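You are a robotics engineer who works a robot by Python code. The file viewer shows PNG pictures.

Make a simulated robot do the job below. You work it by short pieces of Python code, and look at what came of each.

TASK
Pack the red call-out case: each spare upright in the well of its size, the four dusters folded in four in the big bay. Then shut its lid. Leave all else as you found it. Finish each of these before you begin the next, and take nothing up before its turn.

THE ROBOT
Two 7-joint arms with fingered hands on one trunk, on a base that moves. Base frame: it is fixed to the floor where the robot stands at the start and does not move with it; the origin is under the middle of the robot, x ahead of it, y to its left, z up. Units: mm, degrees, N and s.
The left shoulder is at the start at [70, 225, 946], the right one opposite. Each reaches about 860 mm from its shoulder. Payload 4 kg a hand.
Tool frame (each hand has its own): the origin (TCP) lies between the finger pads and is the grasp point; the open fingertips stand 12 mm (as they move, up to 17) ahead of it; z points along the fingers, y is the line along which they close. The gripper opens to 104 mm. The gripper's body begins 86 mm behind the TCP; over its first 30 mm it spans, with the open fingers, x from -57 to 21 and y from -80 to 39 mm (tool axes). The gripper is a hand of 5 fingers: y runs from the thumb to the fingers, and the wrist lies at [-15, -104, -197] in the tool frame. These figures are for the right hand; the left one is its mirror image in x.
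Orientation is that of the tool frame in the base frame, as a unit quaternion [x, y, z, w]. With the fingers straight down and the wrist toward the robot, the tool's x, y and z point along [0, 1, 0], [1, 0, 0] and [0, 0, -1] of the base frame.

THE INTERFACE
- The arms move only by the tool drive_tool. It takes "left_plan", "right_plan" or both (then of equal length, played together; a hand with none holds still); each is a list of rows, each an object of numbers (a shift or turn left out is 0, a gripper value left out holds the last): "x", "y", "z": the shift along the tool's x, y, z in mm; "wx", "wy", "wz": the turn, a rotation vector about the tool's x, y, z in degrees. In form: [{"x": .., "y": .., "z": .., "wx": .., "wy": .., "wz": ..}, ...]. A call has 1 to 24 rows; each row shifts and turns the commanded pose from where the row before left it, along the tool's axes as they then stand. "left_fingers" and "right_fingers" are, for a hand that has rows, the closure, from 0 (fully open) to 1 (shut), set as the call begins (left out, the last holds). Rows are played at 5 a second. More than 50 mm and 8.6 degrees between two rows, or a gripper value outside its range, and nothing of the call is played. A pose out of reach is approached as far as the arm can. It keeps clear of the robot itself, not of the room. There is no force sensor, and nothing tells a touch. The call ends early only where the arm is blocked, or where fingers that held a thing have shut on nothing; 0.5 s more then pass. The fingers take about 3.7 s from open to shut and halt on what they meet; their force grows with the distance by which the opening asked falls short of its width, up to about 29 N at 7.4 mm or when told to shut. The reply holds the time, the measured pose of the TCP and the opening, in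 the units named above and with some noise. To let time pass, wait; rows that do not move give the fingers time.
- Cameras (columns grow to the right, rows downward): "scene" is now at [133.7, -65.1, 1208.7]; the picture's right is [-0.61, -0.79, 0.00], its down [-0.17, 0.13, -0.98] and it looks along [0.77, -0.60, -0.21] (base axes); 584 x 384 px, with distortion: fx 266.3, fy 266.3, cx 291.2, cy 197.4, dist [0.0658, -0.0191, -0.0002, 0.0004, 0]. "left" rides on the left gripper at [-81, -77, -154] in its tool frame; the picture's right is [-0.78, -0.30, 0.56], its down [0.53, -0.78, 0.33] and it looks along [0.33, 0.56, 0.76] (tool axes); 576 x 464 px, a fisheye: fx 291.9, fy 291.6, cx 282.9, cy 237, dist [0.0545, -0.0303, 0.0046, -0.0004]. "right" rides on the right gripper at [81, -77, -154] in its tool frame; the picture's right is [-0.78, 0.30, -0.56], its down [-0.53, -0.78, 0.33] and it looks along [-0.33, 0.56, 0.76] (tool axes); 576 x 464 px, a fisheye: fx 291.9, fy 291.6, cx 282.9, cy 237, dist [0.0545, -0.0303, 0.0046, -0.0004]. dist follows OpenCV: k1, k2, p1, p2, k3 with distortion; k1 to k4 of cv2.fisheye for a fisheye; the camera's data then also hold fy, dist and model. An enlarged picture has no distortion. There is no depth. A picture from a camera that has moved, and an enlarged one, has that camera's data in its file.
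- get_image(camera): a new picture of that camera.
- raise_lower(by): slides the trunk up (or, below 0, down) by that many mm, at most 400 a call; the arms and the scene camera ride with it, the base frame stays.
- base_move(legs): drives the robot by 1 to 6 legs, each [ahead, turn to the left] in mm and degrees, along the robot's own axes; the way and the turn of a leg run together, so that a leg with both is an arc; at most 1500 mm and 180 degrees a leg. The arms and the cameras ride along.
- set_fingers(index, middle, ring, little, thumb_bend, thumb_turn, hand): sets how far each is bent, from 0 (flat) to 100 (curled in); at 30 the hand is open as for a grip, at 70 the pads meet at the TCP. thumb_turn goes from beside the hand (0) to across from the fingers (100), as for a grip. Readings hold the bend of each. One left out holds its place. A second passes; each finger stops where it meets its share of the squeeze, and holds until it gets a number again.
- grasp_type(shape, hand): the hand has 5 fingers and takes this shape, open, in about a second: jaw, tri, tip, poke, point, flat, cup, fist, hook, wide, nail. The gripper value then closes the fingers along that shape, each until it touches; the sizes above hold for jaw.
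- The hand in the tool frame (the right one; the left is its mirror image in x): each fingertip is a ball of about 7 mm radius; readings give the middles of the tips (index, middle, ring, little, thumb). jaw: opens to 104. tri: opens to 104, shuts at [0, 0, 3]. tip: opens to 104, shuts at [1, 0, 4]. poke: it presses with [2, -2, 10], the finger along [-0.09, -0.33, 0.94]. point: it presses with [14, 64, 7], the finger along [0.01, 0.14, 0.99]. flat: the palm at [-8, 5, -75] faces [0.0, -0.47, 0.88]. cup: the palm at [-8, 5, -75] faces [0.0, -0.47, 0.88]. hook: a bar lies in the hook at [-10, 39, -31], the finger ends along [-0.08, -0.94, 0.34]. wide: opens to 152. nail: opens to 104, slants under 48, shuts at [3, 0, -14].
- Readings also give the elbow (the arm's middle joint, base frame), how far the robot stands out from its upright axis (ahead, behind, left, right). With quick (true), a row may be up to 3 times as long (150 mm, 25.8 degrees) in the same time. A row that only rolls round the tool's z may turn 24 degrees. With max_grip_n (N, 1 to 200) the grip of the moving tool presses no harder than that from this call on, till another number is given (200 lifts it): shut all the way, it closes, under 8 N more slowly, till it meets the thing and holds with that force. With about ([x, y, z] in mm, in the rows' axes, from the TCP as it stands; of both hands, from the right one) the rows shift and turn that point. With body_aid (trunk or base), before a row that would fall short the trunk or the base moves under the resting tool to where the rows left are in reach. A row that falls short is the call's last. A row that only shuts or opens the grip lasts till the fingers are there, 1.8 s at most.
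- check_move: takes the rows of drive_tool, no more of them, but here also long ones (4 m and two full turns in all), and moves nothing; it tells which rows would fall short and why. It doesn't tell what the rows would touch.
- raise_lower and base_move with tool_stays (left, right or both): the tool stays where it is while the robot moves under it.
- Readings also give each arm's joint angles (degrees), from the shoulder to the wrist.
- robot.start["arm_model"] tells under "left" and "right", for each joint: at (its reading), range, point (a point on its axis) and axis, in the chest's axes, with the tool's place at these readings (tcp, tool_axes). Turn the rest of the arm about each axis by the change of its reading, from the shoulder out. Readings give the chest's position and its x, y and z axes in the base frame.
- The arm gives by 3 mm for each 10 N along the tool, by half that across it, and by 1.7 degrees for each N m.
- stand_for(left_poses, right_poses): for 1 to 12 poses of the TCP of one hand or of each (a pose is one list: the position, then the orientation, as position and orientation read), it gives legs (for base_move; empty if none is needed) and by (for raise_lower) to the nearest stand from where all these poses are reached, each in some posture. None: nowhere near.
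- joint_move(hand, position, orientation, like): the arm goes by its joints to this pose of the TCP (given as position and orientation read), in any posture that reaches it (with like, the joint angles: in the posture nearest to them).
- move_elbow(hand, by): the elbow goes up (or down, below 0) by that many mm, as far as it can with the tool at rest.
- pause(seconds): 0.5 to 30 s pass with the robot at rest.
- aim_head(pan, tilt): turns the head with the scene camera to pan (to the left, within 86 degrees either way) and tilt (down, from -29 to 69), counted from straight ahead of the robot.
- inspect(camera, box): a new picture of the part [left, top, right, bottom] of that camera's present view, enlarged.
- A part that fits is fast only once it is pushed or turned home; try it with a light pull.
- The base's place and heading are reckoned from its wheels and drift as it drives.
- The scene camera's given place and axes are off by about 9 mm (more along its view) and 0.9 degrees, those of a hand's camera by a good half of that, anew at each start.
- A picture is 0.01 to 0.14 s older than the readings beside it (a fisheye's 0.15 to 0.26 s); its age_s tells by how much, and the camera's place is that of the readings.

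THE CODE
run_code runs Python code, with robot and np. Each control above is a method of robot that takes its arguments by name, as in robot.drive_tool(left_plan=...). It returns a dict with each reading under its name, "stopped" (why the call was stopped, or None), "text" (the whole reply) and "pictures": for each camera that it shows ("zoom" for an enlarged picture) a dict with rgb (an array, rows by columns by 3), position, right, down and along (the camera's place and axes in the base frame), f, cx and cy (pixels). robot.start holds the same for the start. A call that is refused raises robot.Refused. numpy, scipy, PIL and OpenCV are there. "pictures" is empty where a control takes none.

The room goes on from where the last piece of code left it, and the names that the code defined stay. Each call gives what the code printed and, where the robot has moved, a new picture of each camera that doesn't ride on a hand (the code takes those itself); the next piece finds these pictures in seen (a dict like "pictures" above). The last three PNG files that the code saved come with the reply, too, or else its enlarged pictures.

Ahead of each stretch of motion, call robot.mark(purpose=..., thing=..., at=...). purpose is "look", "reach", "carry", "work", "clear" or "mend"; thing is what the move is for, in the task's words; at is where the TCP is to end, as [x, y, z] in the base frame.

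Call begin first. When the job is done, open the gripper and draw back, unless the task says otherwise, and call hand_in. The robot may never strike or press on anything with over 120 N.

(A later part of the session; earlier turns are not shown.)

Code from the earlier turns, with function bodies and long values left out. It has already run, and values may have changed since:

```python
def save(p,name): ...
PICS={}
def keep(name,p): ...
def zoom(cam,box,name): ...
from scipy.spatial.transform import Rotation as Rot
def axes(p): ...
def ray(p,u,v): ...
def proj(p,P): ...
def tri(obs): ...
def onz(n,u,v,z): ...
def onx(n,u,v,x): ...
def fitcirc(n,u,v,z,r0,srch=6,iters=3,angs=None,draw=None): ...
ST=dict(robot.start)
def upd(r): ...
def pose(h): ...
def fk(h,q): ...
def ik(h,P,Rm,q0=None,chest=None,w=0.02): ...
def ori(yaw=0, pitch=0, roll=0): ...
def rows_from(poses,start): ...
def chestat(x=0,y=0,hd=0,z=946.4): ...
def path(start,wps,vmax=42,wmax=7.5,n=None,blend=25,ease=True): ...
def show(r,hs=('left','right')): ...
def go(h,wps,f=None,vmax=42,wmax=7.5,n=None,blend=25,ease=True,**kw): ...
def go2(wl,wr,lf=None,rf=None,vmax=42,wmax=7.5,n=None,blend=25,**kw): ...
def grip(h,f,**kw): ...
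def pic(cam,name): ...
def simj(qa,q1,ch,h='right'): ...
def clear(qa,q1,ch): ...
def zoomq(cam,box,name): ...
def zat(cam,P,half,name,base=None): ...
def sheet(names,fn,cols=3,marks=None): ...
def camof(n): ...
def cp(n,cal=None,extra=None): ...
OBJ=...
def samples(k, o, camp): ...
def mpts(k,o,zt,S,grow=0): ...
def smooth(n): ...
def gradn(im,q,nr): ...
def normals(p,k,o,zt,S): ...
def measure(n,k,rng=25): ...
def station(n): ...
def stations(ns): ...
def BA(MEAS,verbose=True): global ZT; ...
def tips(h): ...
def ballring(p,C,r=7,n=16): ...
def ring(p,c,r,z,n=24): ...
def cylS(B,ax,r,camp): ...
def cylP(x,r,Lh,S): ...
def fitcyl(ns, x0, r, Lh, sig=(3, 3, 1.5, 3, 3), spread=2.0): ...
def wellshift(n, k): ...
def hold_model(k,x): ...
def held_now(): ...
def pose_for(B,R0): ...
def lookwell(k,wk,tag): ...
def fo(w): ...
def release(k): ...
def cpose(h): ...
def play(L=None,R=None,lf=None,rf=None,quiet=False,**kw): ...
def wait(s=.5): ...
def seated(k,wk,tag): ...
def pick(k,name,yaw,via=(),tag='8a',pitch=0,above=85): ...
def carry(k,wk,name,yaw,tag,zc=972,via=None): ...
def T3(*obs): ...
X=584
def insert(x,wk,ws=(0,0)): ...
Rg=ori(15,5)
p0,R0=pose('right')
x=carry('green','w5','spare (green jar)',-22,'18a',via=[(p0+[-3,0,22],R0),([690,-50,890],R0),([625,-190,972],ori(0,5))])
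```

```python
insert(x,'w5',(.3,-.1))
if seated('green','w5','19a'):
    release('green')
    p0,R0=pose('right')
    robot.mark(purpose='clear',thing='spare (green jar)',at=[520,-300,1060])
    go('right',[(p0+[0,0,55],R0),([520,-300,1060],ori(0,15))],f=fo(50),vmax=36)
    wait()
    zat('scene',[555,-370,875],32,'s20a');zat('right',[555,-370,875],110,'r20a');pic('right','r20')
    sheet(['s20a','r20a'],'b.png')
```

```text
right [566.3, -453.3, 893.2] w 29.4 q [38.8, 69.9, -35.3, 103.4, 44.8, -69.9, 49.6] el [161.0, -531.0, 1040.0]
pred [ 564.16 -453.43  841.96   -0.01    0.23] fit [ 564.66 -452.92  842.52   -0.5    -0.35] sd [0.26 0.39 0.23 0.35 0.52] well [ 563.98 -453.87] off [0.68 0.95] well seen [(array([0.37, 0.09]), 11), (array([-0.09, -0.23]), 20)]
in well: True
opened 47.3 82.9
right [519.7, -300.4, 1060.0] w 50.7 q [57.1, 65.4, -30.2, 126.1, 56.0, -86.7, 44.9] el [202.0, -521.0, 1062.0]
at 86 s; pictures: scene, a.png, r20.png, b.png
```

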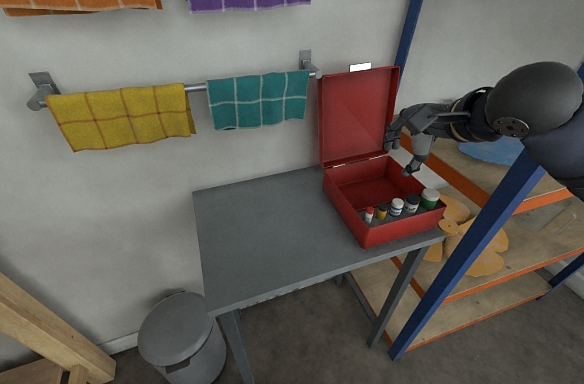

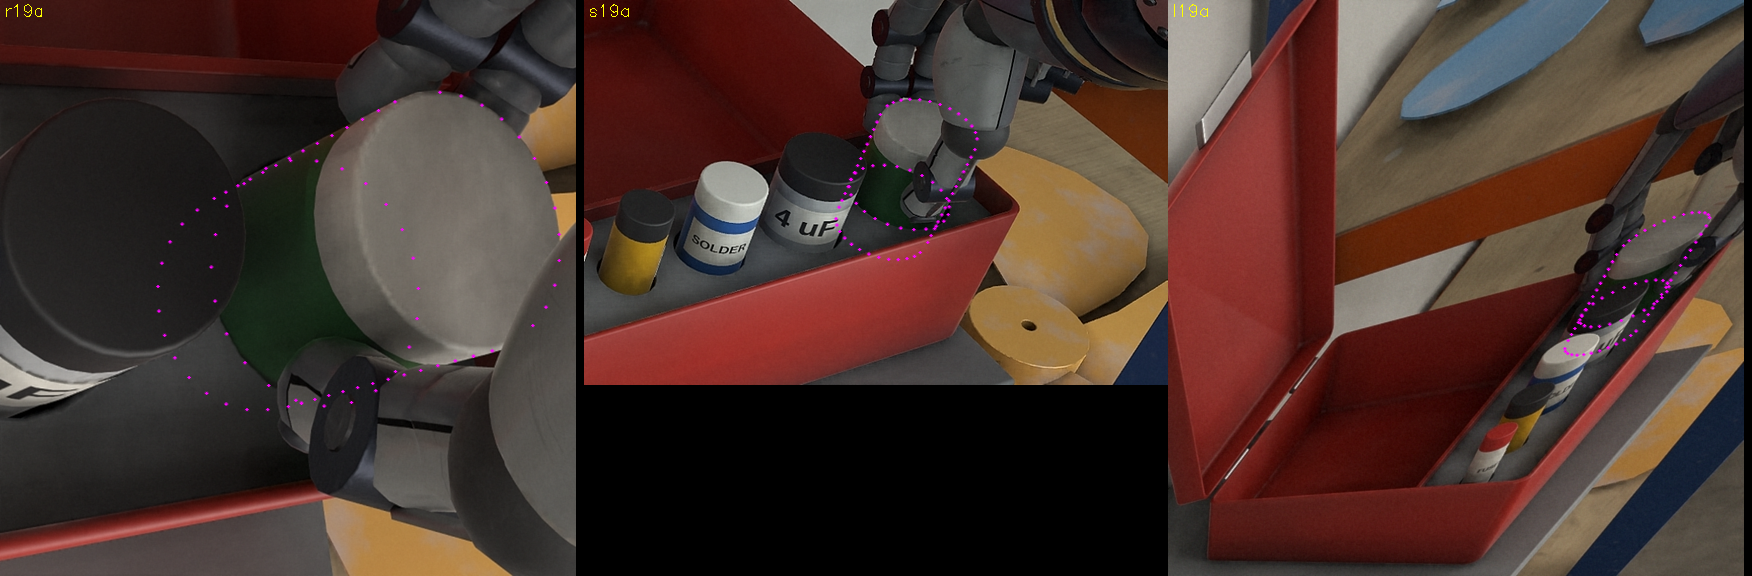

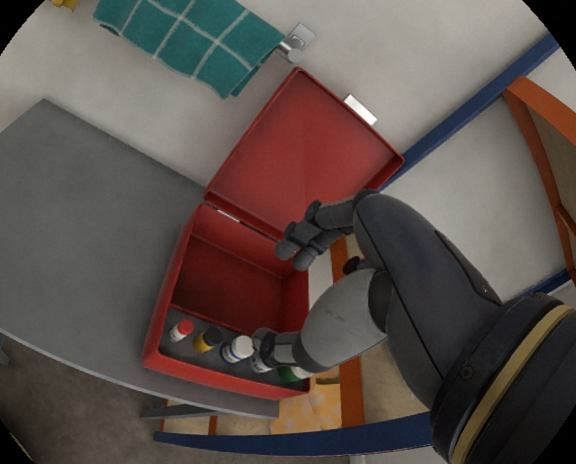

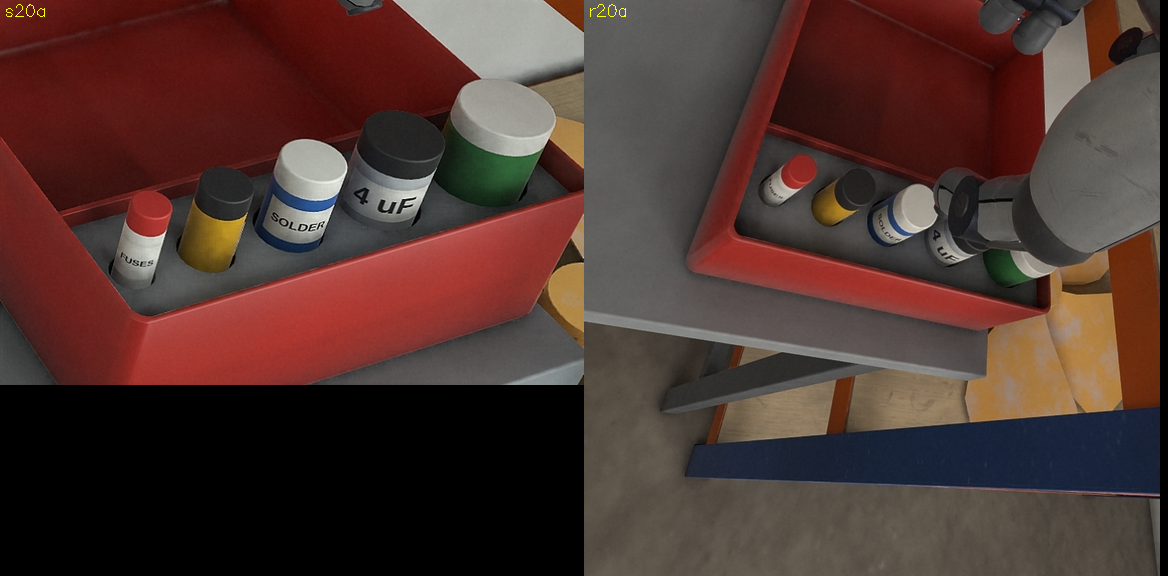

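```python
zat('left',[555,-370,875],40,'l20a')
for k,wk in zip(['fuse','yel','sold','cap','green'],['w1','w2','w3','w4','w5']):
    w=OBJ[wk]; x,sd,mk=fitcyl(['s20a','r20a','l20a'],[w[0],w[1],839,0,0],OBJ[k][2],59.1,sig=(.7,.7,3,1,1),spread=1); print(k,x[:2]-w[:2],x[2:])
robot.mark(purpose='look',thing='dusters',at=[520,-300,1060])
upd(robot.aim_head(pan=18,tilt=12)); wait()
pic('scene','s21');pic('left','l21');pic('right','r21');
```

```text
fuse [-0.07  0.06] [841.85   0.71  -0.57]
yel [-0.24  0.08] [841.06   1.02  -0.39]
sold [ 0.14 -0.03] [841.7    0.21  -0.68]
cap [-0.    0.01] [841.81   0.32   0.52]
green [-0.41  0.1 ] [841.64   0.6    0.29]
at 88 s; pictures: scene, s21.png, l21.png, r21.png
```

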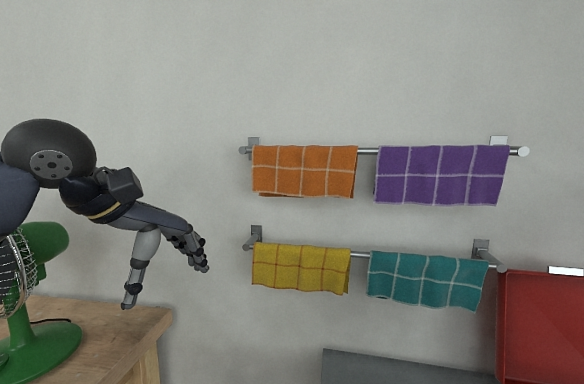

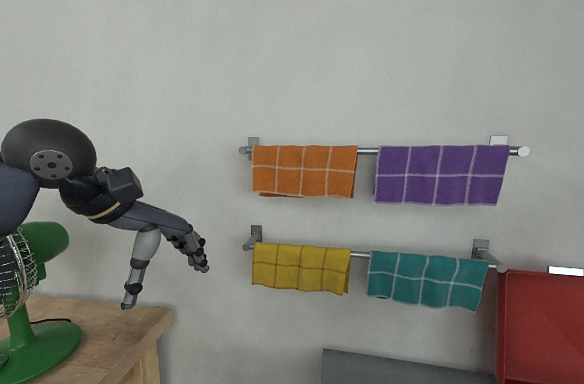

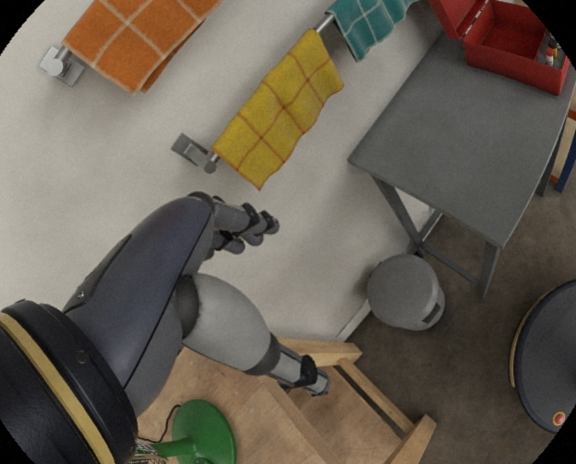

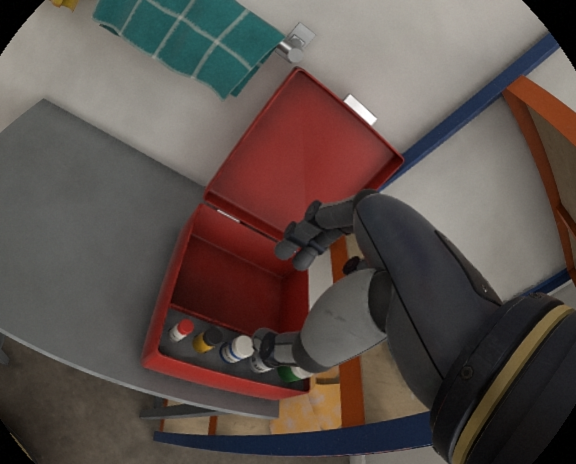

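```python
TH=8.0; ORG=np.zeros(3)
def toR(P): return Rot.from_euler('z',-TH,degrees=True).apply(np.array(P,float)-ORG)
def toB(U): return Rot.from_euler('z',TH,degrees=True).apply(np.array(U,float))+ORG
def TR(*obs):
    P,e=T3(*obs); return toR(P).round(1),e
print('bench corner',TR(('s21',173,309),('r2',152,12)))
print('fan base right',TR(('s21',81,335),('l21',225,420)))
print('rail low L',TR(('s21',246,247),('l21',211,165),('s4',33,103)))
print('rail low R',TR(('s21',501,268),('r21',294,55),('s4',319,74),('r3',494,99)))
print('rail up L',TR(('s21',242,150),('l21',55,67)))
print('rail up R',TR(('s21',523,152),('r2',494,118),('z1',556,47)))
print('wall plate',TR(('s21',254,231),('l21',186,145),('s4',41,80)))
print('table BL',TR(('s21',323,349),('l21',348,159),('r21',44,99)))
print('table FL',TR(('l21',501,247),('s4',207,314),('r3',7,215)))
print('post foot',TR(('s4',392,359),('r21',154,436),('r3',210,398)))
zoomq('scene',[230,125,370,215],'s21a');zoomq('scene',[365,125,535,215],'s21b');zoomq('scene',[235,222,365,305],'s21c');zoomq('scene',[360,232,510,322],'s21d')
sheet(['s21a','s21b','s21c','s21d'],'a.png',2)
zoomq('left',[40,0,230,110],'l21a');zoomq('left',[190,15,360,200],'l21b');zoomq('right',[150,0,320,120],'r21a')
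sheet(['l21a','l21b','r21a'],'b.png',3)
```

```text
bench corner (array([802.5, 491.6, 885.3]), [5.5, 5.5])
fan base right (array([ 538.7,  501.8, 1019.4]), [5.2, 5.2])
rail low L (array([ 741.3,  233.7, 1131.5]), [0.8, 0.7, 0.8])
rail low R (array([ 751.8, -322.4, 1124.8]), [2.3, 1.6, 1.7, 1.0])
rail up L (array([ 749.8,  238. , 1365.6]), [1.4, 1.4])
Traceback (most recent call last):
  File "code37", line 6, in TR
    P,e=T3(*obs); return toR(P).round(1),e
        ~~^^^^^^
  File "code32", line 2, in T3
    def T3(*obs): return tri([(cp(n),u,v) for n,u,v in obs])
                               ~~^^^
  File "code19", line 5, in cp
    p=dict(PICS[n]); c=np.array((cal or CAL)[p.get('cam') or camof(n)])
                                                             ~~~~~^^^
  File "code19", line 3, in camof
    def camof(n): return {'s':'scene','l':'left','r':'right'}[n[0]]
                         ~~~~~~~~~~~~~~~~~~~~~~~~~~~~~~~~~~~~^^^^^^
KeyError: 'z'
at 88 s; pictures: none, as the robot has not moved
```

```python
PICS['z1']['cam']='scene'
print('rail up R',TR(('s21',523,152),('r2',494,118),('z1',556,47)))
print('wall plate',TR(('s21',254,231),('l21',186,145),('s4',41,80)))
print('table BL',TR(('s21',323,349),('l21',348,159),('r21',44,99)))
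print('table FL',TR(('l21',501,247),('s4',207,314),('r3',7,215)))
print('post foot',TR(('s4',392,359),('r21',154,436),('r3',210,398)))
zoomq('scene',[230,125,370,215],'s21a');zoomq('scene',[365,125,535,215],'s21b');zoomq('scene',[235,222,365,305],'s21c');zoomq('scene',[360,232,510,322],'s21d')
sheet(['s21a','s21b','s21c','s21d'],'a.png',2)
zoomq('left',[40,0,230,110],'l21a');zoomq('left',[190,15,360,200],'l21b');zoomq('right',[150,0,320,120],'r21a')
sheet(['l21a','l21b','r21a'],'b.png',3)
```

```text
rail up R (array([ 749.4, -321. , 1366. ]), [1.2, 0.9, 1.0])
wall plate (array([ 814.4,  233.8, 1147. ]), [3.3, 0.9, 2.8])
table BL (array([835.7,  40.5, 792.8]), [3.4, 2.4, 1.9])
table FL (array([436.4,  43. , 787. ]), [0.8, 0.5, 0.3])
post foot (array([ 391.8, -605.6,  -37.7]), [4.3, 4.3, 0.5])
at 88 s; pictures: a.png, b.png
```

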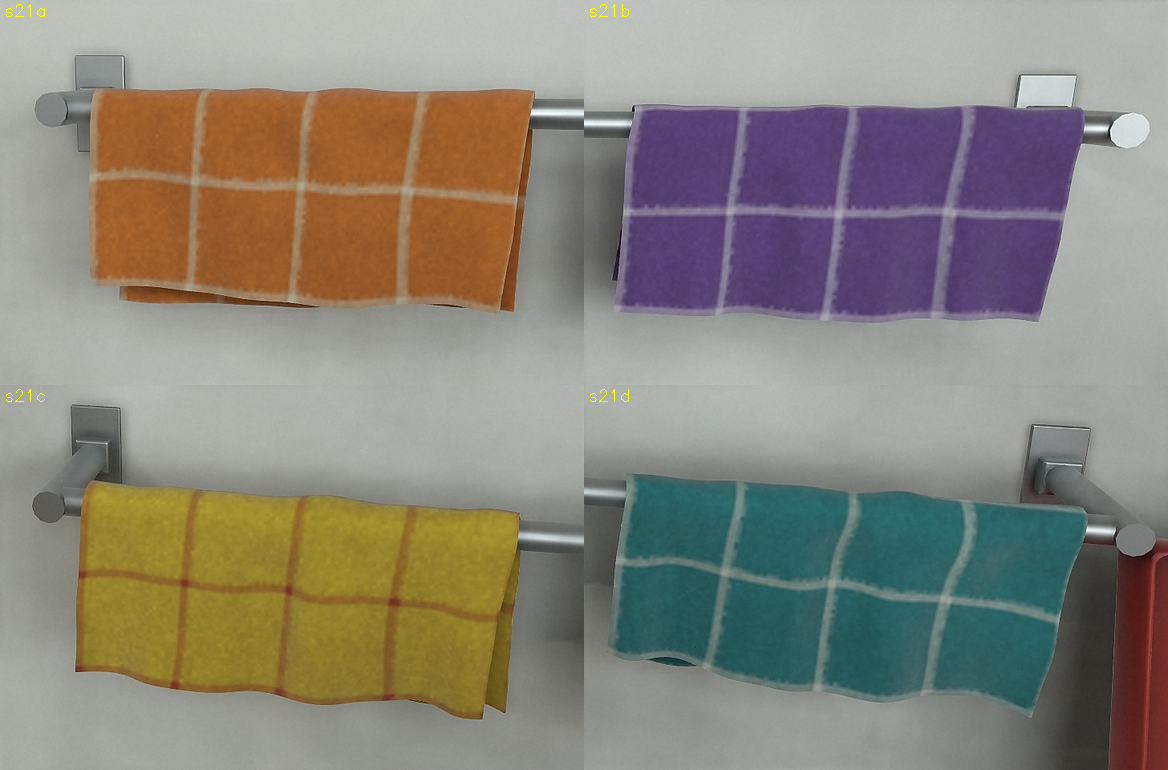

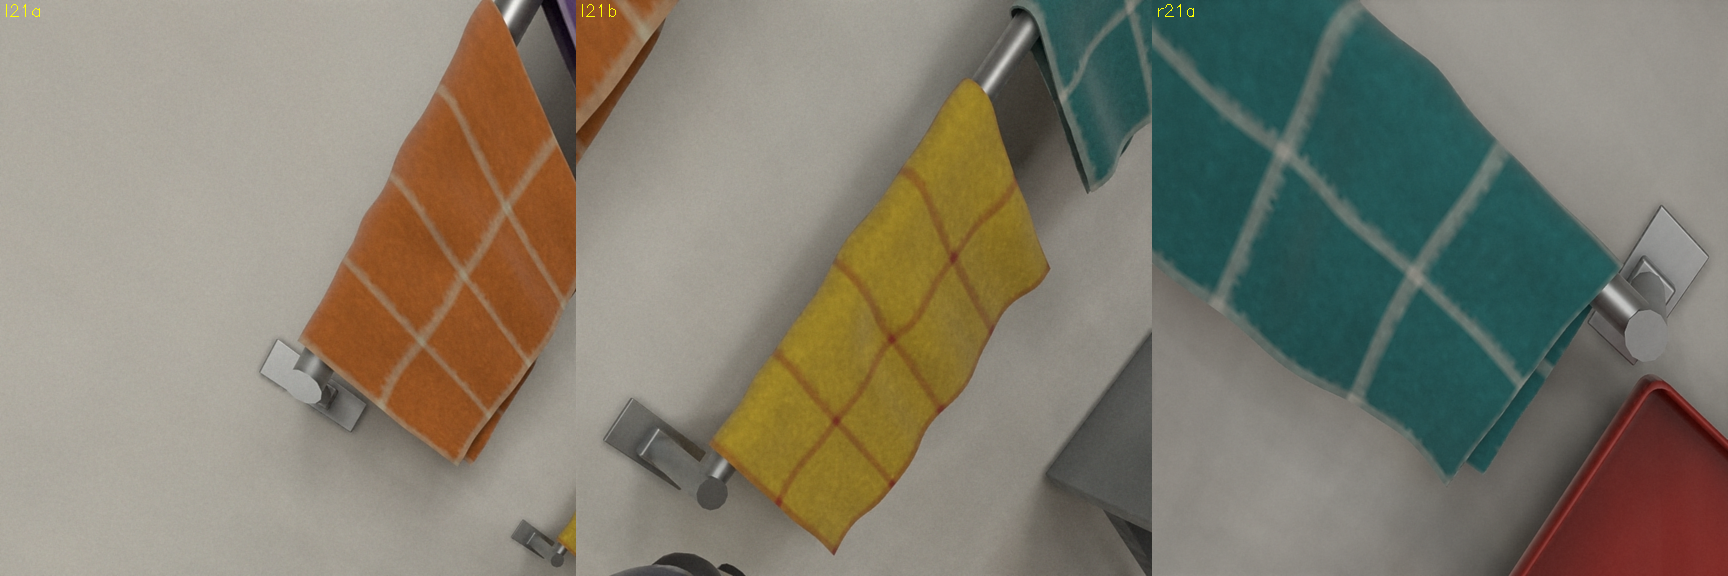

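```python
def onu(n,x,y,u):
    o,d=ray(cp(n),x,y); o=toR(o); d=Rot.from_euler('z',-TH,degrees=True).apply(d); return (o+d*(u-o[0])/d[0]).round(1)
def onzR(n,x,y,z): return toR(onz(cp(n),x,y,z)).round(1)
print('orange',onu('s21a',93,100,752),onu('s21a',533,105,752),'hem',onu('s21a',92,281,755),onu('s21a',499,311,755))
print('purple',onu('s21b',635-584,115,752),onu('s21b',1084-584,120,752),'hem',onu('s21b',615-584,311,755),onu('s21b',1040-584,320,755))
print('yellow',onu('s21c',84,495-385,752),onu('s21c',520,525-385,752),'hem',onu('s21c',76,671-385,755),onu('s21c',483,719-385,755))
print('teal',onu('s21d',627-584,485-385,752),onu('s21d',1087-584,520-385,752),'hem',onu('s21d',610-584,656-385,755),onu('s21d',1032-584,717-385,755))
print('fan base',onzR('s21',81,335,890),onzR('s21',30,350,890),onzR('l21',205,432,890),onzR('l21',222,408,890))
print('fan cage',TR(('s21',37,270),('l21',160,445)))
def oR(yaw=0,pitch=0,roll=0): return ori(TH+yaw,pitch,roll)
def stand(u,v,z): 
    c=toB([u,v,z]); return chestat(c[0],c[1],TH,z)
for z in [1250,1350]:
  ch=stand(100,-10,z); print('trunk',z)
  for nm,h,U,R in [('purR','right',[760,-275,1366],oR(8,0,10)),('purL','left',[760,-90,1366],oR(-8,0,-10)),('orR','right',[760,10,1366],oR(8,0,10)),('orL','left',[760,195,1366],oR(-8,0,-10)),
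     ('yelR','right',[760,10,1125],oR(8,0,10)),('layR','right',[600,-230,820],oR(8,25,10)),('layL','left',[600,-45,820],oR(-8,25,-10))]:
    q,e,el,wr=ik(h,toB(U),R,q0=ST[h+'_joint angles'],chest=ch); print(nm,q.round(),round(e,1),toR(el).round(),toR(wr).round())
```

```text
orange [ 752.   214.4 1371.8] [ 752.   -21.1 1371. ] hem [ 755.   219.1 1269.7] [ 755.    -9.3 1261.5]
purple [ 752.   -64.5 1372.2] [ 752.  -299.4 1371.4] hem [ 755.   -61.3 1253.3] [ 755.  -295.8 1258.4]
yellow [ 752.   218.  1134.7] [ 752.   -17.8 1135.7] hem [ 755.   226.9 1024.8] [ 755.    -3.8 1020.3]
teal [ 752.   -60.9 1135.6] [ 752.  -297.6 1134.8] hem [ 755.   -58.4 1025.1] [ 755.  -288.2 1013.3]
fan base [672.4 661.1 890. ] [611.1 734.  890. ] [612.8 699.3 890. ] [622.6 618.4 890. ]
fan cage (array([ 489.9,  476. , 1175.2]), [14.9, 14.9])
trunk 1250
purR [ 102.   27.  -39.   53.   61. -102.   12.] 0.0 [ 459. -376. 1326.] [ 663. -338. 1558.]
purL [119.  -9. -77.  29.  84. -82.  36.] 0.1 [ 451.  144. 1408.] [ 663.  -27. 1558.]
orR [106.  -3. -45.  44.  53. -96.  34.] 0.0 [ 482. -205. 1357.] [ 663.  -53. 1558.]
orL [114.  30. -73.  56.  87. -88.  24.] 0.0 [ 436.  366. 1376.] [ 663.  258. 1558.]
yelR [ 75.   9. -53.  76.  44. -86.  46.] 0.0 [ 490. -270. 1177.] [ 663.  -53. 1317.]
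layR [ -8.  37. -20. 110.   3. -28.  42.] 0.0 [ 151. -426.  981.] [ 429. -293.  950.]
layL [ 46.  21. -97. 100. -20. -69. 105.] 0.0 [ 396.  316. 1031.] [429.  18. 950.]
trunk 1350
purR [ 86.  35. -38.  71.  63. -96.  18.] 0.0 [ 448. -413. 1346.] [ 663. -338. 1558.]
purL [108.   1. -79.  54.  77. -77.  50.] 0.0 [ 484.  204. 1454.] [ 663.  -27. 1558.]
orR [ 92.   4. -48.  64.  51. -94.  42.] 0.0 [ 500. -243. 1374.] [ 663.  -53. 1558.]
orL [103.  39. -74.  73.  84. -80.  31.] 0.0 [ 430.  408. 1418.] [ 663.  258. 1558.]
yelR [ 65.  10. -55.  77.  38. -77.  47.] 0.0 [ 471. -277. 1221.] [ 663.  -53. 1317.]
layR [ -9.  25. -17.  90.  10. -13.  23.] 0.0 [ 144. -367. 1048.] [ 429. -293.  950.]
layL [  42.   15. -104.   80.  -29.  -61.  120.] 0.0 [ 385.  281. 1108.] [429.  18. 950.]
at 88 s; pictures: none, as the robot has not moved
```

```python
print('cage at',onu('s21',37,270,500),onu('s21',37,270,560))
robot.mark(purpose='reach',thing='purple duster',at=toB([760,-275,1366]).tolist())
r=upd(robot.raise_lower(by=190)); show(r)
r=upd(robot.base_move(legs=[[100,8]])); show(r); print(r['robot x, y, heading'],r['chest position'],r['stands out'])
upd(robot.aim_head(pan=-8,tilt=32)); wait()
pic('scene','s22');pic('left','l22');pic('right','r22');
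```

```text
cage at [ 500.   510.2 1173.2] [ 560.   595.8 1135.3]
left [450.7, 330.5, 1369.2] w 103.7 q [111.1, 72.0, -65.7, 108.9, 96.1, -95.7, 24.7] el [178.0, 532.9, 1367.0]
right [520.4, -300.3, 1248.7] w 50.7 q [57.8, 65.9, -31.4, 126.0, 56.3, -86.1, 45.4] el [201.0, -522.0, 1254.0]
left [502.3, 396.3, 1369.4] w 103.7 q [111.1, 72.0, -65.6, 108.8, 96.1, -95.7, 24.7] el [204.0, 559.0, 1367.0]
right [658.8, -218.4, 1248.8] w 50.7 q [57.7, 66.0, -31.2, 126.1, 56.4, -85.9, 45.4] el [373.0, -483.0, 1254.0]
[104.7, 5.4, 8.2] [102.2, 6.7, 1316.1] [580.0, 270.0, 600.0, 600.0]
at 94 s; pictures: scene, s22.png, l22.png, r22.png
```

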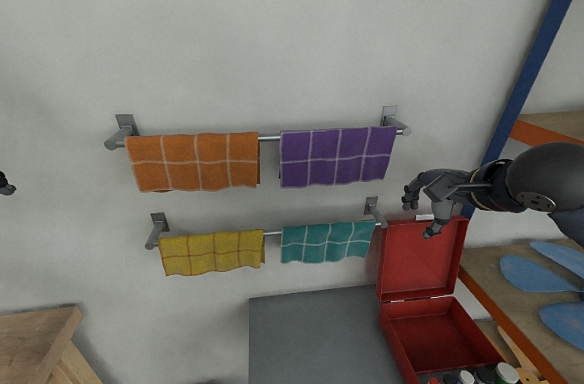

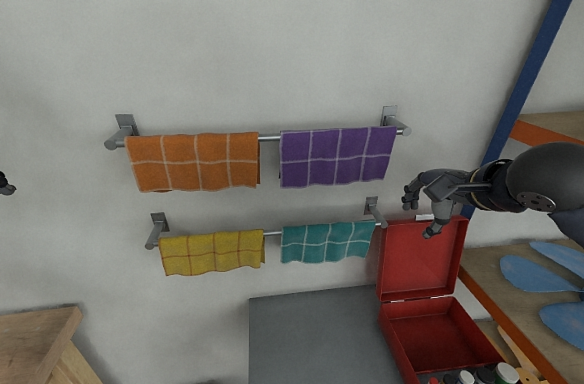

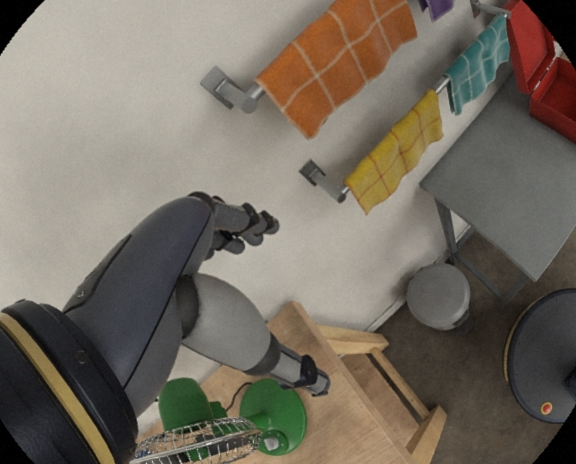

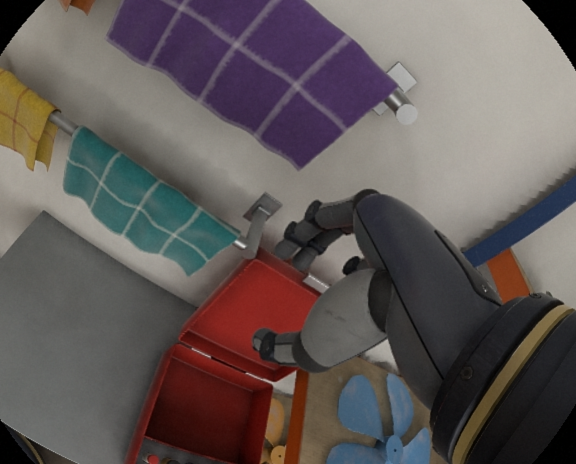

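```python
zat('scene',toB([749,-321,1366]),32,'s22a');zat('right',toB([749,-321,1366]),48,'r22a');zat('scene',toB([749,237,1366]),32,'s22b');zat('left',toB([749,237,1366]),48,'l22b')
zat('scene',toB([749,-321,1125]),32,'s22c');zat('right',toB([749,-321,1125]),48,'r22c');zat('scene',toB([749,237,1125]),32,'s22d');zat('left',toB([749,237,1125]),48,'l22d')
sheet(['s22a','s22b','s22c','s22d'],'a.png',2);sheet(['r22a','l22b','r22c','l22d'],'b.png',2)
```

```text
at 94 s; pictures: a.png, b.png
```

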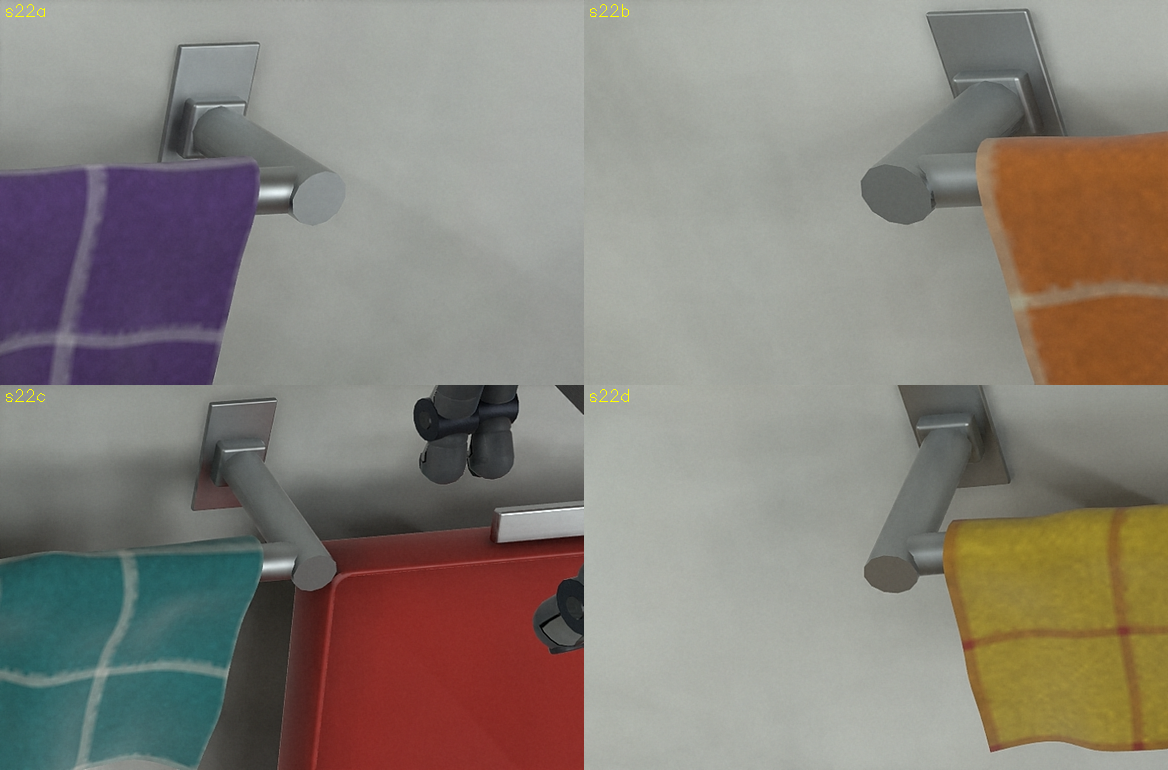

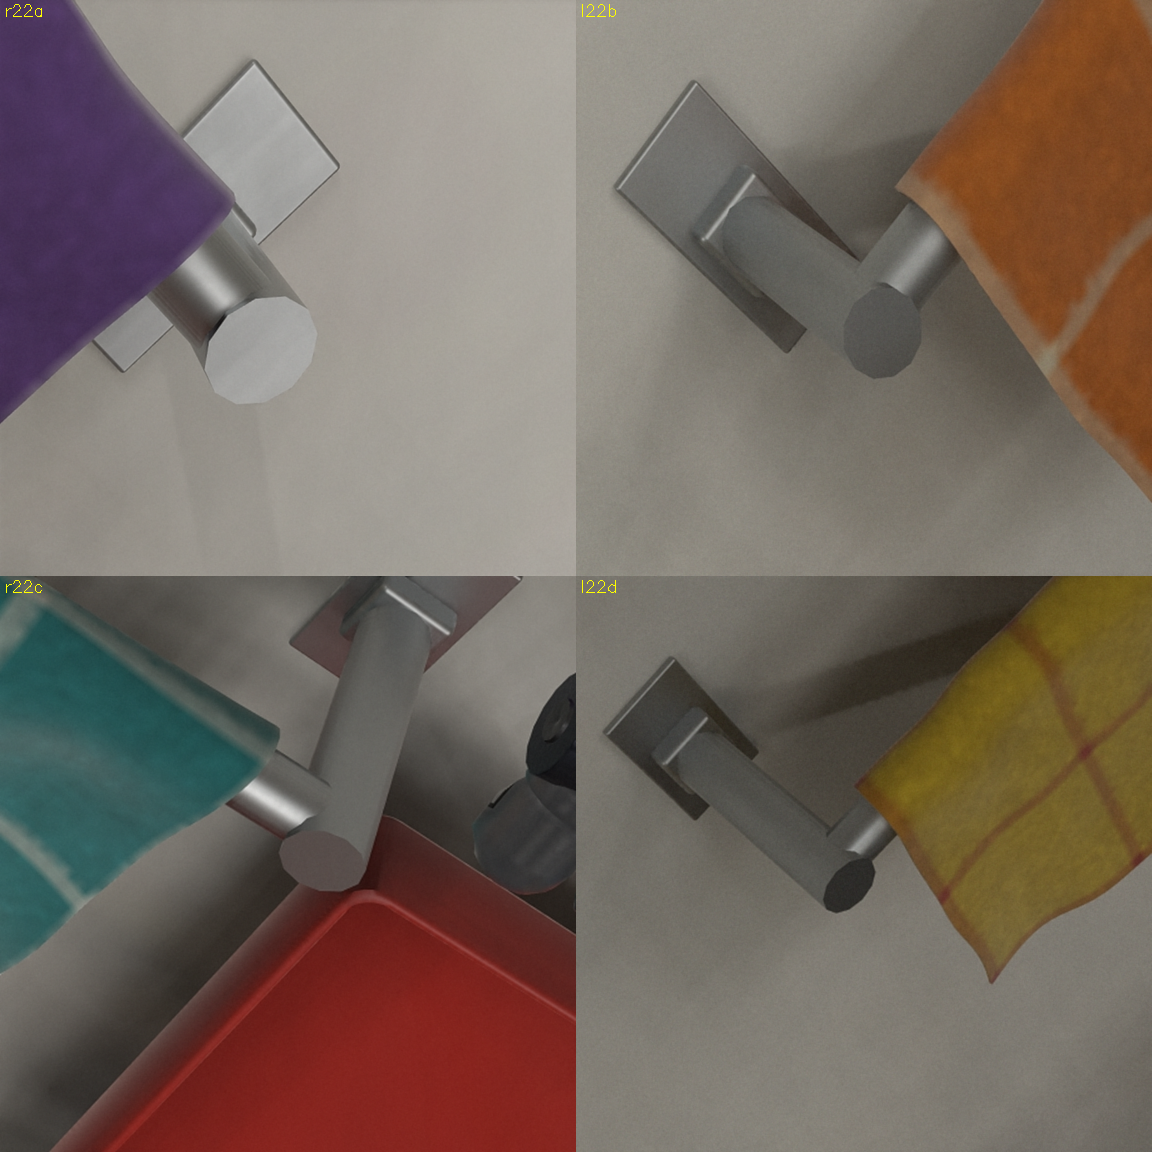

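```python
print('UR',TR(('s22a',319,197),('r22a',261,350)))
print('UL',TR(('s22b',897-584,194),('l22b',883-576,331)))
print('LR',TR(('s22c',314,573-385),('r22c',322,861-576)))
print('LL',TR(('s22d',891-584,574-385),('l22d',849-576,882-576)))
print('plate UR',TR(('s22a',259,42),('r22a',340,166)),'UL',TR(('s22b',927-584,11),('l22b',615-576,187)))
def onv(n,x,y,v):
    o,d=ray(cp(n),x,y); o=toR(o); d=Rot.from_euler('z',-TH,degrees=True).apply(d); return (o+d*(v-o[1])/d[1]).round(1)
# rail silhouettes
print([onzR('r22c',x,y-576,1125) for x,y in [(290,757),(260,828)]])
print([onzR('l22d',x-576,y-576,1125) for x,y in [(845,815),(882,842)]])
print([onu('s22a',x,y,759) for x,y in [(275,167),(275,214)]],[onu('s22b',x-584,y,759) for x,y in [(955,154),(955,207)]])
print('cloth top',onu('s22a',250,158,759),onu('s22b',990-584,139,759))
print('purple corners',TR(('s22',281,187),('r22',107,37)),TR(('s22',388,180),('r22',299,169)))
```

```text
UR (array([ 750.6, -322.8, 1365.5]), [0.0, 0.0])
UL (array([ 749.3,  236.9, 1365.2]), [0.4, 0.4])
LR (array([ 752.4, -323.6, 1123.3]), [0.1, 0.1])
LL (array([ 749. ,  236.7, 1126.1]), [0.1, 0.1])
plate UR (array([ 839.6, -338.7, 1395.1]), [0.1, 0.1]) UL (array([ 838.9,  252.8, 1394.9]), [0.7, 0.7])
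[array([ 772.4, -308.2, 1125. ]), array([ 749.2, -307.3, 1125. ])]
[array([ 768.1,  222.6, 1125. ]), array([ 751.1,  221.8, 1125. ])]
[array([ 759. , -309.4, 1373.8]), array([ 759. , -313.2, 1357.1])] [array([ 759. ,  221.5, 1373.6]), array([ 759. ,  226.7, 1357.1])]
cloth top [ 759.  -299.6 1377.3] [ 759.   210.4 1377.8]
purple corners (array([ 755.1,  -64. , 1254.5]), [0.2, 0.2]) (array([ 704.1, -278.7, 1282.3]), [0.5, 0.5])
at 94 s; pictures: none, as the robot has not moved
```

```python
def W_(u,v,z,R): return (toB([u,v,z]),R)
def rp(h):
    p,R=pose(h); return toR(p).round(1)
def chk(L=None,R=None):
    a={}
    if L:a['left_plan']=rows_from(L,pose('left'))
    if R:a['right_plan']=rows_from(R,pose('right'))
    t=robot.check_move(**a)['text']; print('\n'.join(l for l in t.split('\n') if 'fingertips' not in l)); return 'every row is in reach' in t
PIT=15
RR=oR(6,PIT,10);RL=oR(-6,PIT,-10)
GR=toB([759.5,-276,1365.4]);GL=toB([759.5,-88,1365.4])
def back(G,R,d): return (G-R.apply([0,0,d]),R)
wl=[W_(670,-70,1450,RL),back(GL,RL,70),back(GL,RL,42)]
wr=[W_(650,-290,1440,RR),back(GR,RR,70),back(GR,RR,42)]
if chk(wl,wr):
    robot.mark(purpose='reach',thing='purple duster',at=GR.tolist())
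    upd(robot.grasp_type(shape='tri',hand='left'))
    go2(wl,wr,lf=fo(48),rf=fo(48),vmax=36); wait()
    print(rp('left'),rp('right'),ST['left_grip_width'])
    zat('left',GL,90,'l23a');zat('right',GR,90,'r23a');zat('scene',(GL+GR)/2,55,'s23a')
    mk={}
    for n in ['l23a','r23a','s23a']:
        mk[n]=[ballring(cp(n),tips(h)[i]) for h in('left','right') for i in(0,1,4)]+[proj(cp(n),[toB([759.5,v,1365.4]) for v in range(-320,0,10)])]
    sheet(list(mk),'a.png',3,mk)
```

```text
every row is in reach
left [752.7, 24.5, 1405.0] w 47.6 q [112.2, 6.8, -77.4, 68.9, 65.1, -77.4, 62.9] el [438.0, 301.0, 1445.0]
right [781.4, -176.6, 1405.0] w 47.8 q [87.5, 40.0, -35.2, 82.2, 59.9, -91.4, 25.5] el [488.0, -372.0, 1322.0]
[ 749.3  -80.7 1404.8] [ 749.2 -283.9 1405.1] 47.6
at 99 s; pictures: scene, a.png
```

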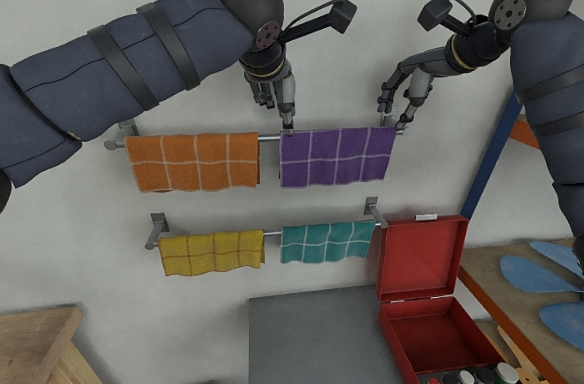

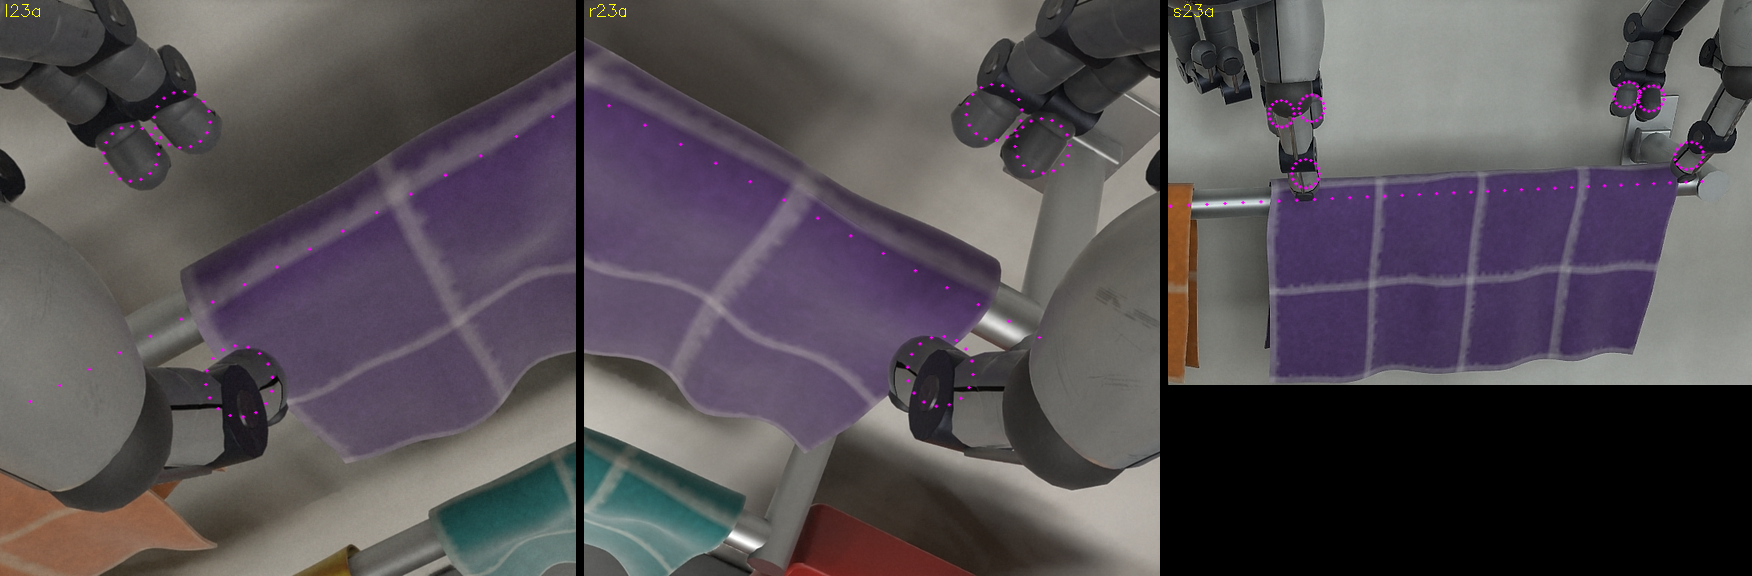

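```python
go2([back(GL,RL,3)],[back(GR,RR,3)],vmax=14,n=4)
r=upd(robot.drive_tool(left_plan=[{'x':0}],right_plan=[{'x':0}],left_fingers=1.,right_fingers=1.,max_grip_n=4)); wait()
def st2():
    for h in('left','right'): print(h,rp(h),'w',ST[h+'_grip_width'],np.array(ST[h+'_fingertips'])[[0,1,4]].tolist())
def look2(tag,half=70,sh=55,dz=0):
    a,b=pose('left')[0]-[0,0,dz],pose('right')[0]-[0,0,dz]
    zat('left',a,half,'l'+tag);zat('right',b,half,'r'+tag);zat('scene',(a+b)/2-[0,0,30],sh,'s'+tag); sheet(['l'+tag,'r'+tag,'s'+tag],'a.png',3)
st2(); look2('24')
```

```text
left [763.4, 19.1, 1368.0] w 47.6 q [109.6, 6.6, -80.5, 70.2, 63.0, -74.6, 65.9] el [444.0, 300.0, 1430.0]
right [790.1, -168.4, 1368.3] w 47.8 q [83.0, 41.1, -36.3, 84.7, 59.6, -87.2, 26.4] el [485.0, -377.0, 1301.0]
left [ 761.6  -86.6 1366.4] w 4.2 [[-10.0, 12.2, 4.9], [7.9, 8.6, 6.1], [0.1, -16.1, 2.5]]
right [ 760.3 -276.5 1367.6] w 6.2 [[9.8, 12.0, 5.2], [-7.6, 12.6, 5.0], [-0.8, -15.0, 3.9]]
at 104 s; pictures: scene, a.png
```

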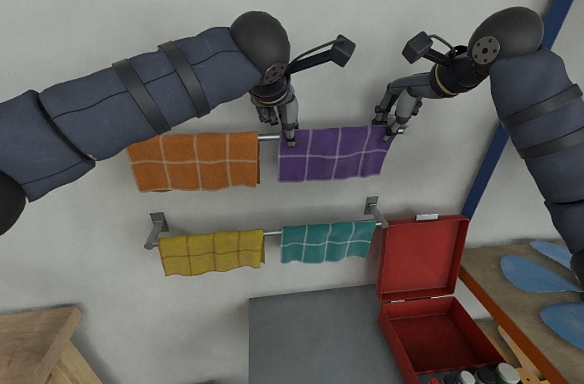

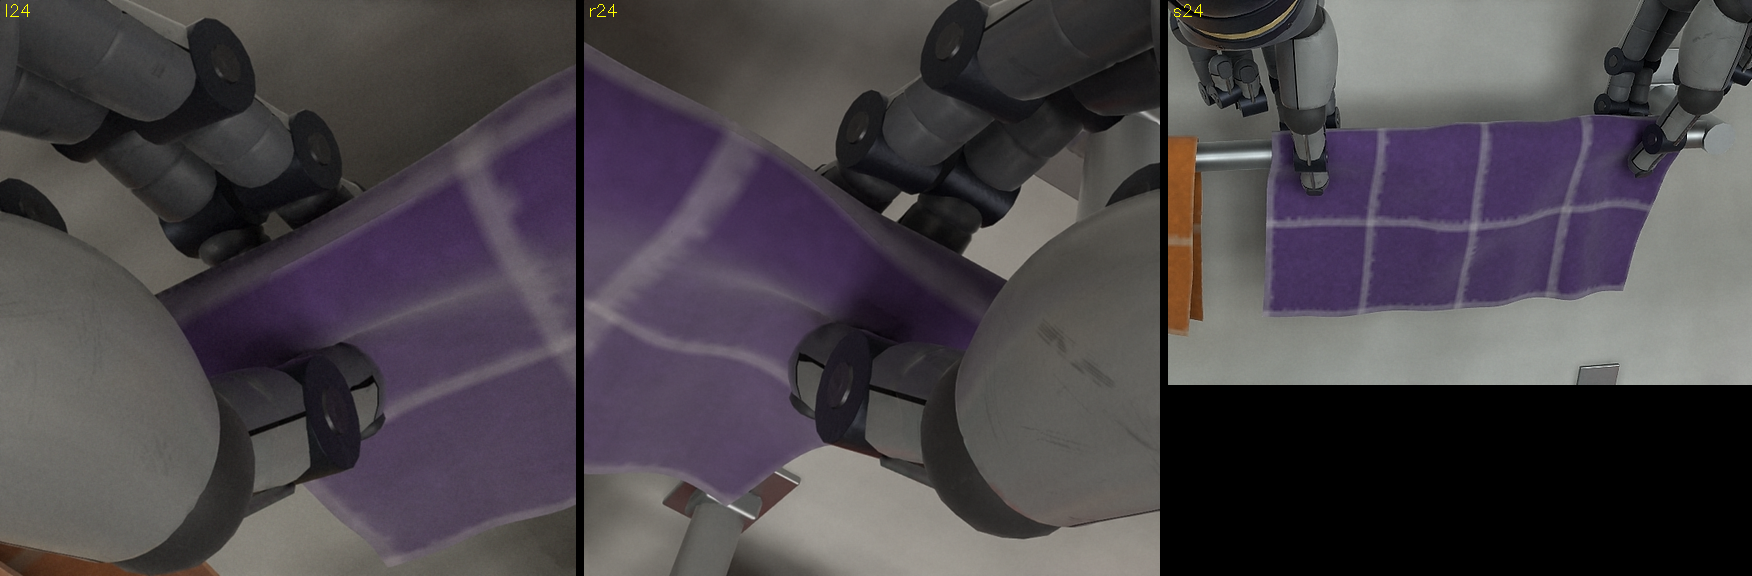

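```python
robot.mark(purpose='carry',thing='purple duster',at=toB([750,-276,1400]).tolist())
d=toB([-.24,0,.97])
pl,Rl=pose('left');pr,Rr=pose('right')
S=[2,4,6,8,10,12,14,16,18,20,23,26,29,32]
play(L=[(pl+d*s,Rl) for s in S],R=[(pr+d*s,Rr) for s in S]); wait()
st2(); look2('25')
```

```text
left [755.0, 17.9, 1399.0] w 3.6 q [112.2, 5.7, -78.3, 68.2, 64.8, -77.1, 63.9] el [439.0, 295.0, 1444.0]
right [782.0, -168.9, 1400.2] w 4.7 q [87.4, 39.8, -36.0, 82.6, 60.3, -90.7, 26.0] el [489.0, -370.0, 1320.0]
left [ 750.   -87.4 1399. ] w 3.6 [[-8.9, 5.5, 3.6], [8.0, 5.6, 4.1], [-1.2, -9.4, 1.5]]
right [ 750.7 -276.2 1400.4] w 4.7 [[8.8, 8.2, 3.7], [-8.6, 9.2, 2.8], [-0.2, -7.4, 1.6]]
at 109 s; pictures: scene, a.png
```

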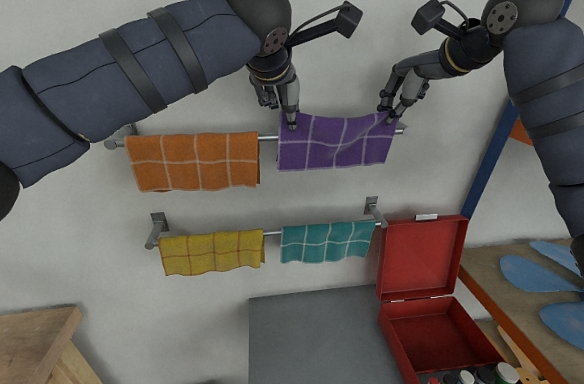

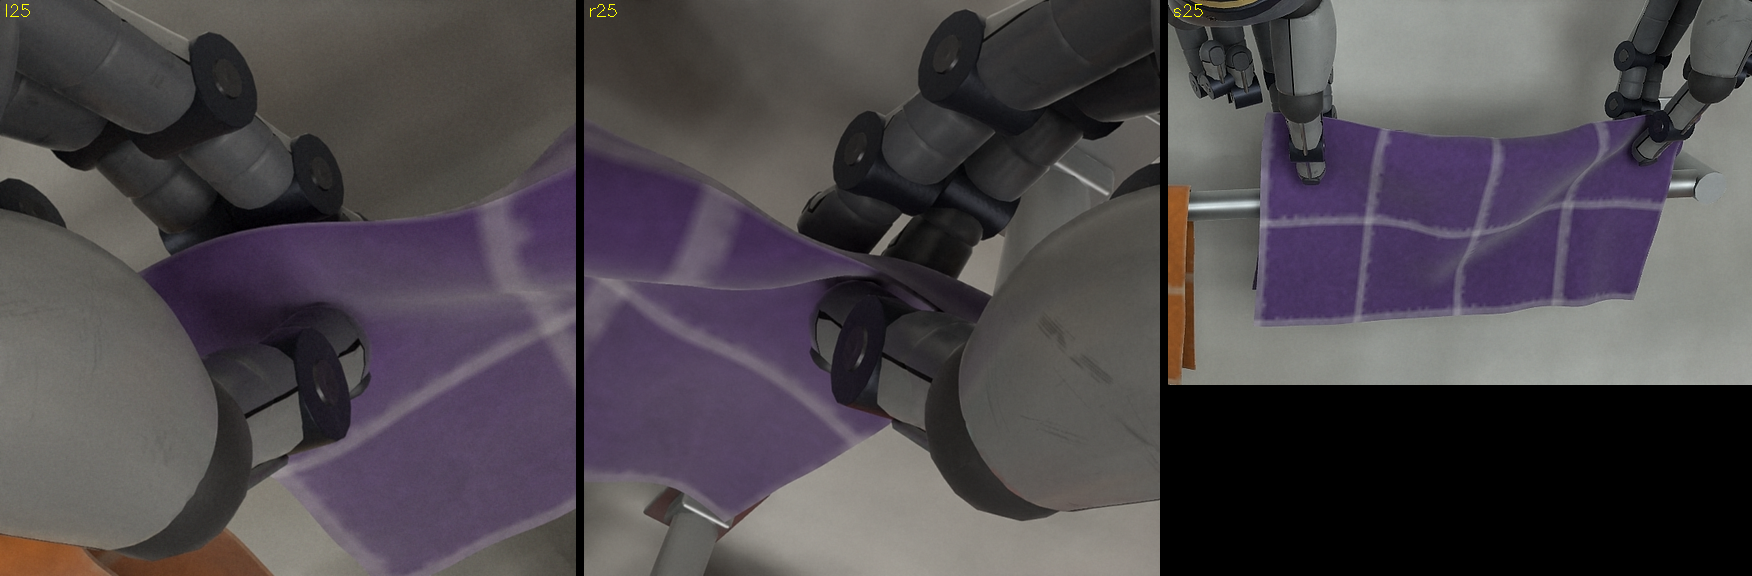

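```python
robot.mark(purpose='carry',thing='purple duster',at=toB([600,-230,830]).tolist())
wl=[W_(738,-85,1450,RL),W_(690,-75,1470,RL),W_(625,-45,1430,RL),W_(620,-35,1330,RL)]
wr=[W_(738,-279,1450,RR),W_(690,-269,1470,RR),W_(625,-239,1430,RR),W_(620,-229,1330,RR)]
if chk(wl,wr):
    go2(wl,wr,lf=1,rf=1,vmax=24,max_grip_n=8); wait(1)
    st2(); look2('26',half=130,sh=75,dz=40)
```

```text
every row is in reach
left [618.4, 52.1, 1330.4] w 3.1 q [110.3, 23.2, -79.4, 110.5, 63.4, -86.3, 87.0] el [412.0, 390.0, 1427.0]
right [645.6, -140.4, 1329.9] w 4.2 q [74.9, 54.0, -34.3, 120.5, 66.2, -93.2, 50.2] el [436.0, -437.0, 1279.0]
left [ 619.8  -35.  1330.7] w 3.1 [[-8.9, 5.5, 3.6], [8.6, 5.3, 3.7], [-1.2, -9.4, 1.5]]
right [ 619.9 -228.7 1330.2] w 4.2 [[8.6, 7.5, 3.9], [-7.3, 8.6, 2.5], [-0.2, -7.4, 1.6]]
at 113 s; pictures: scene, a.png
```

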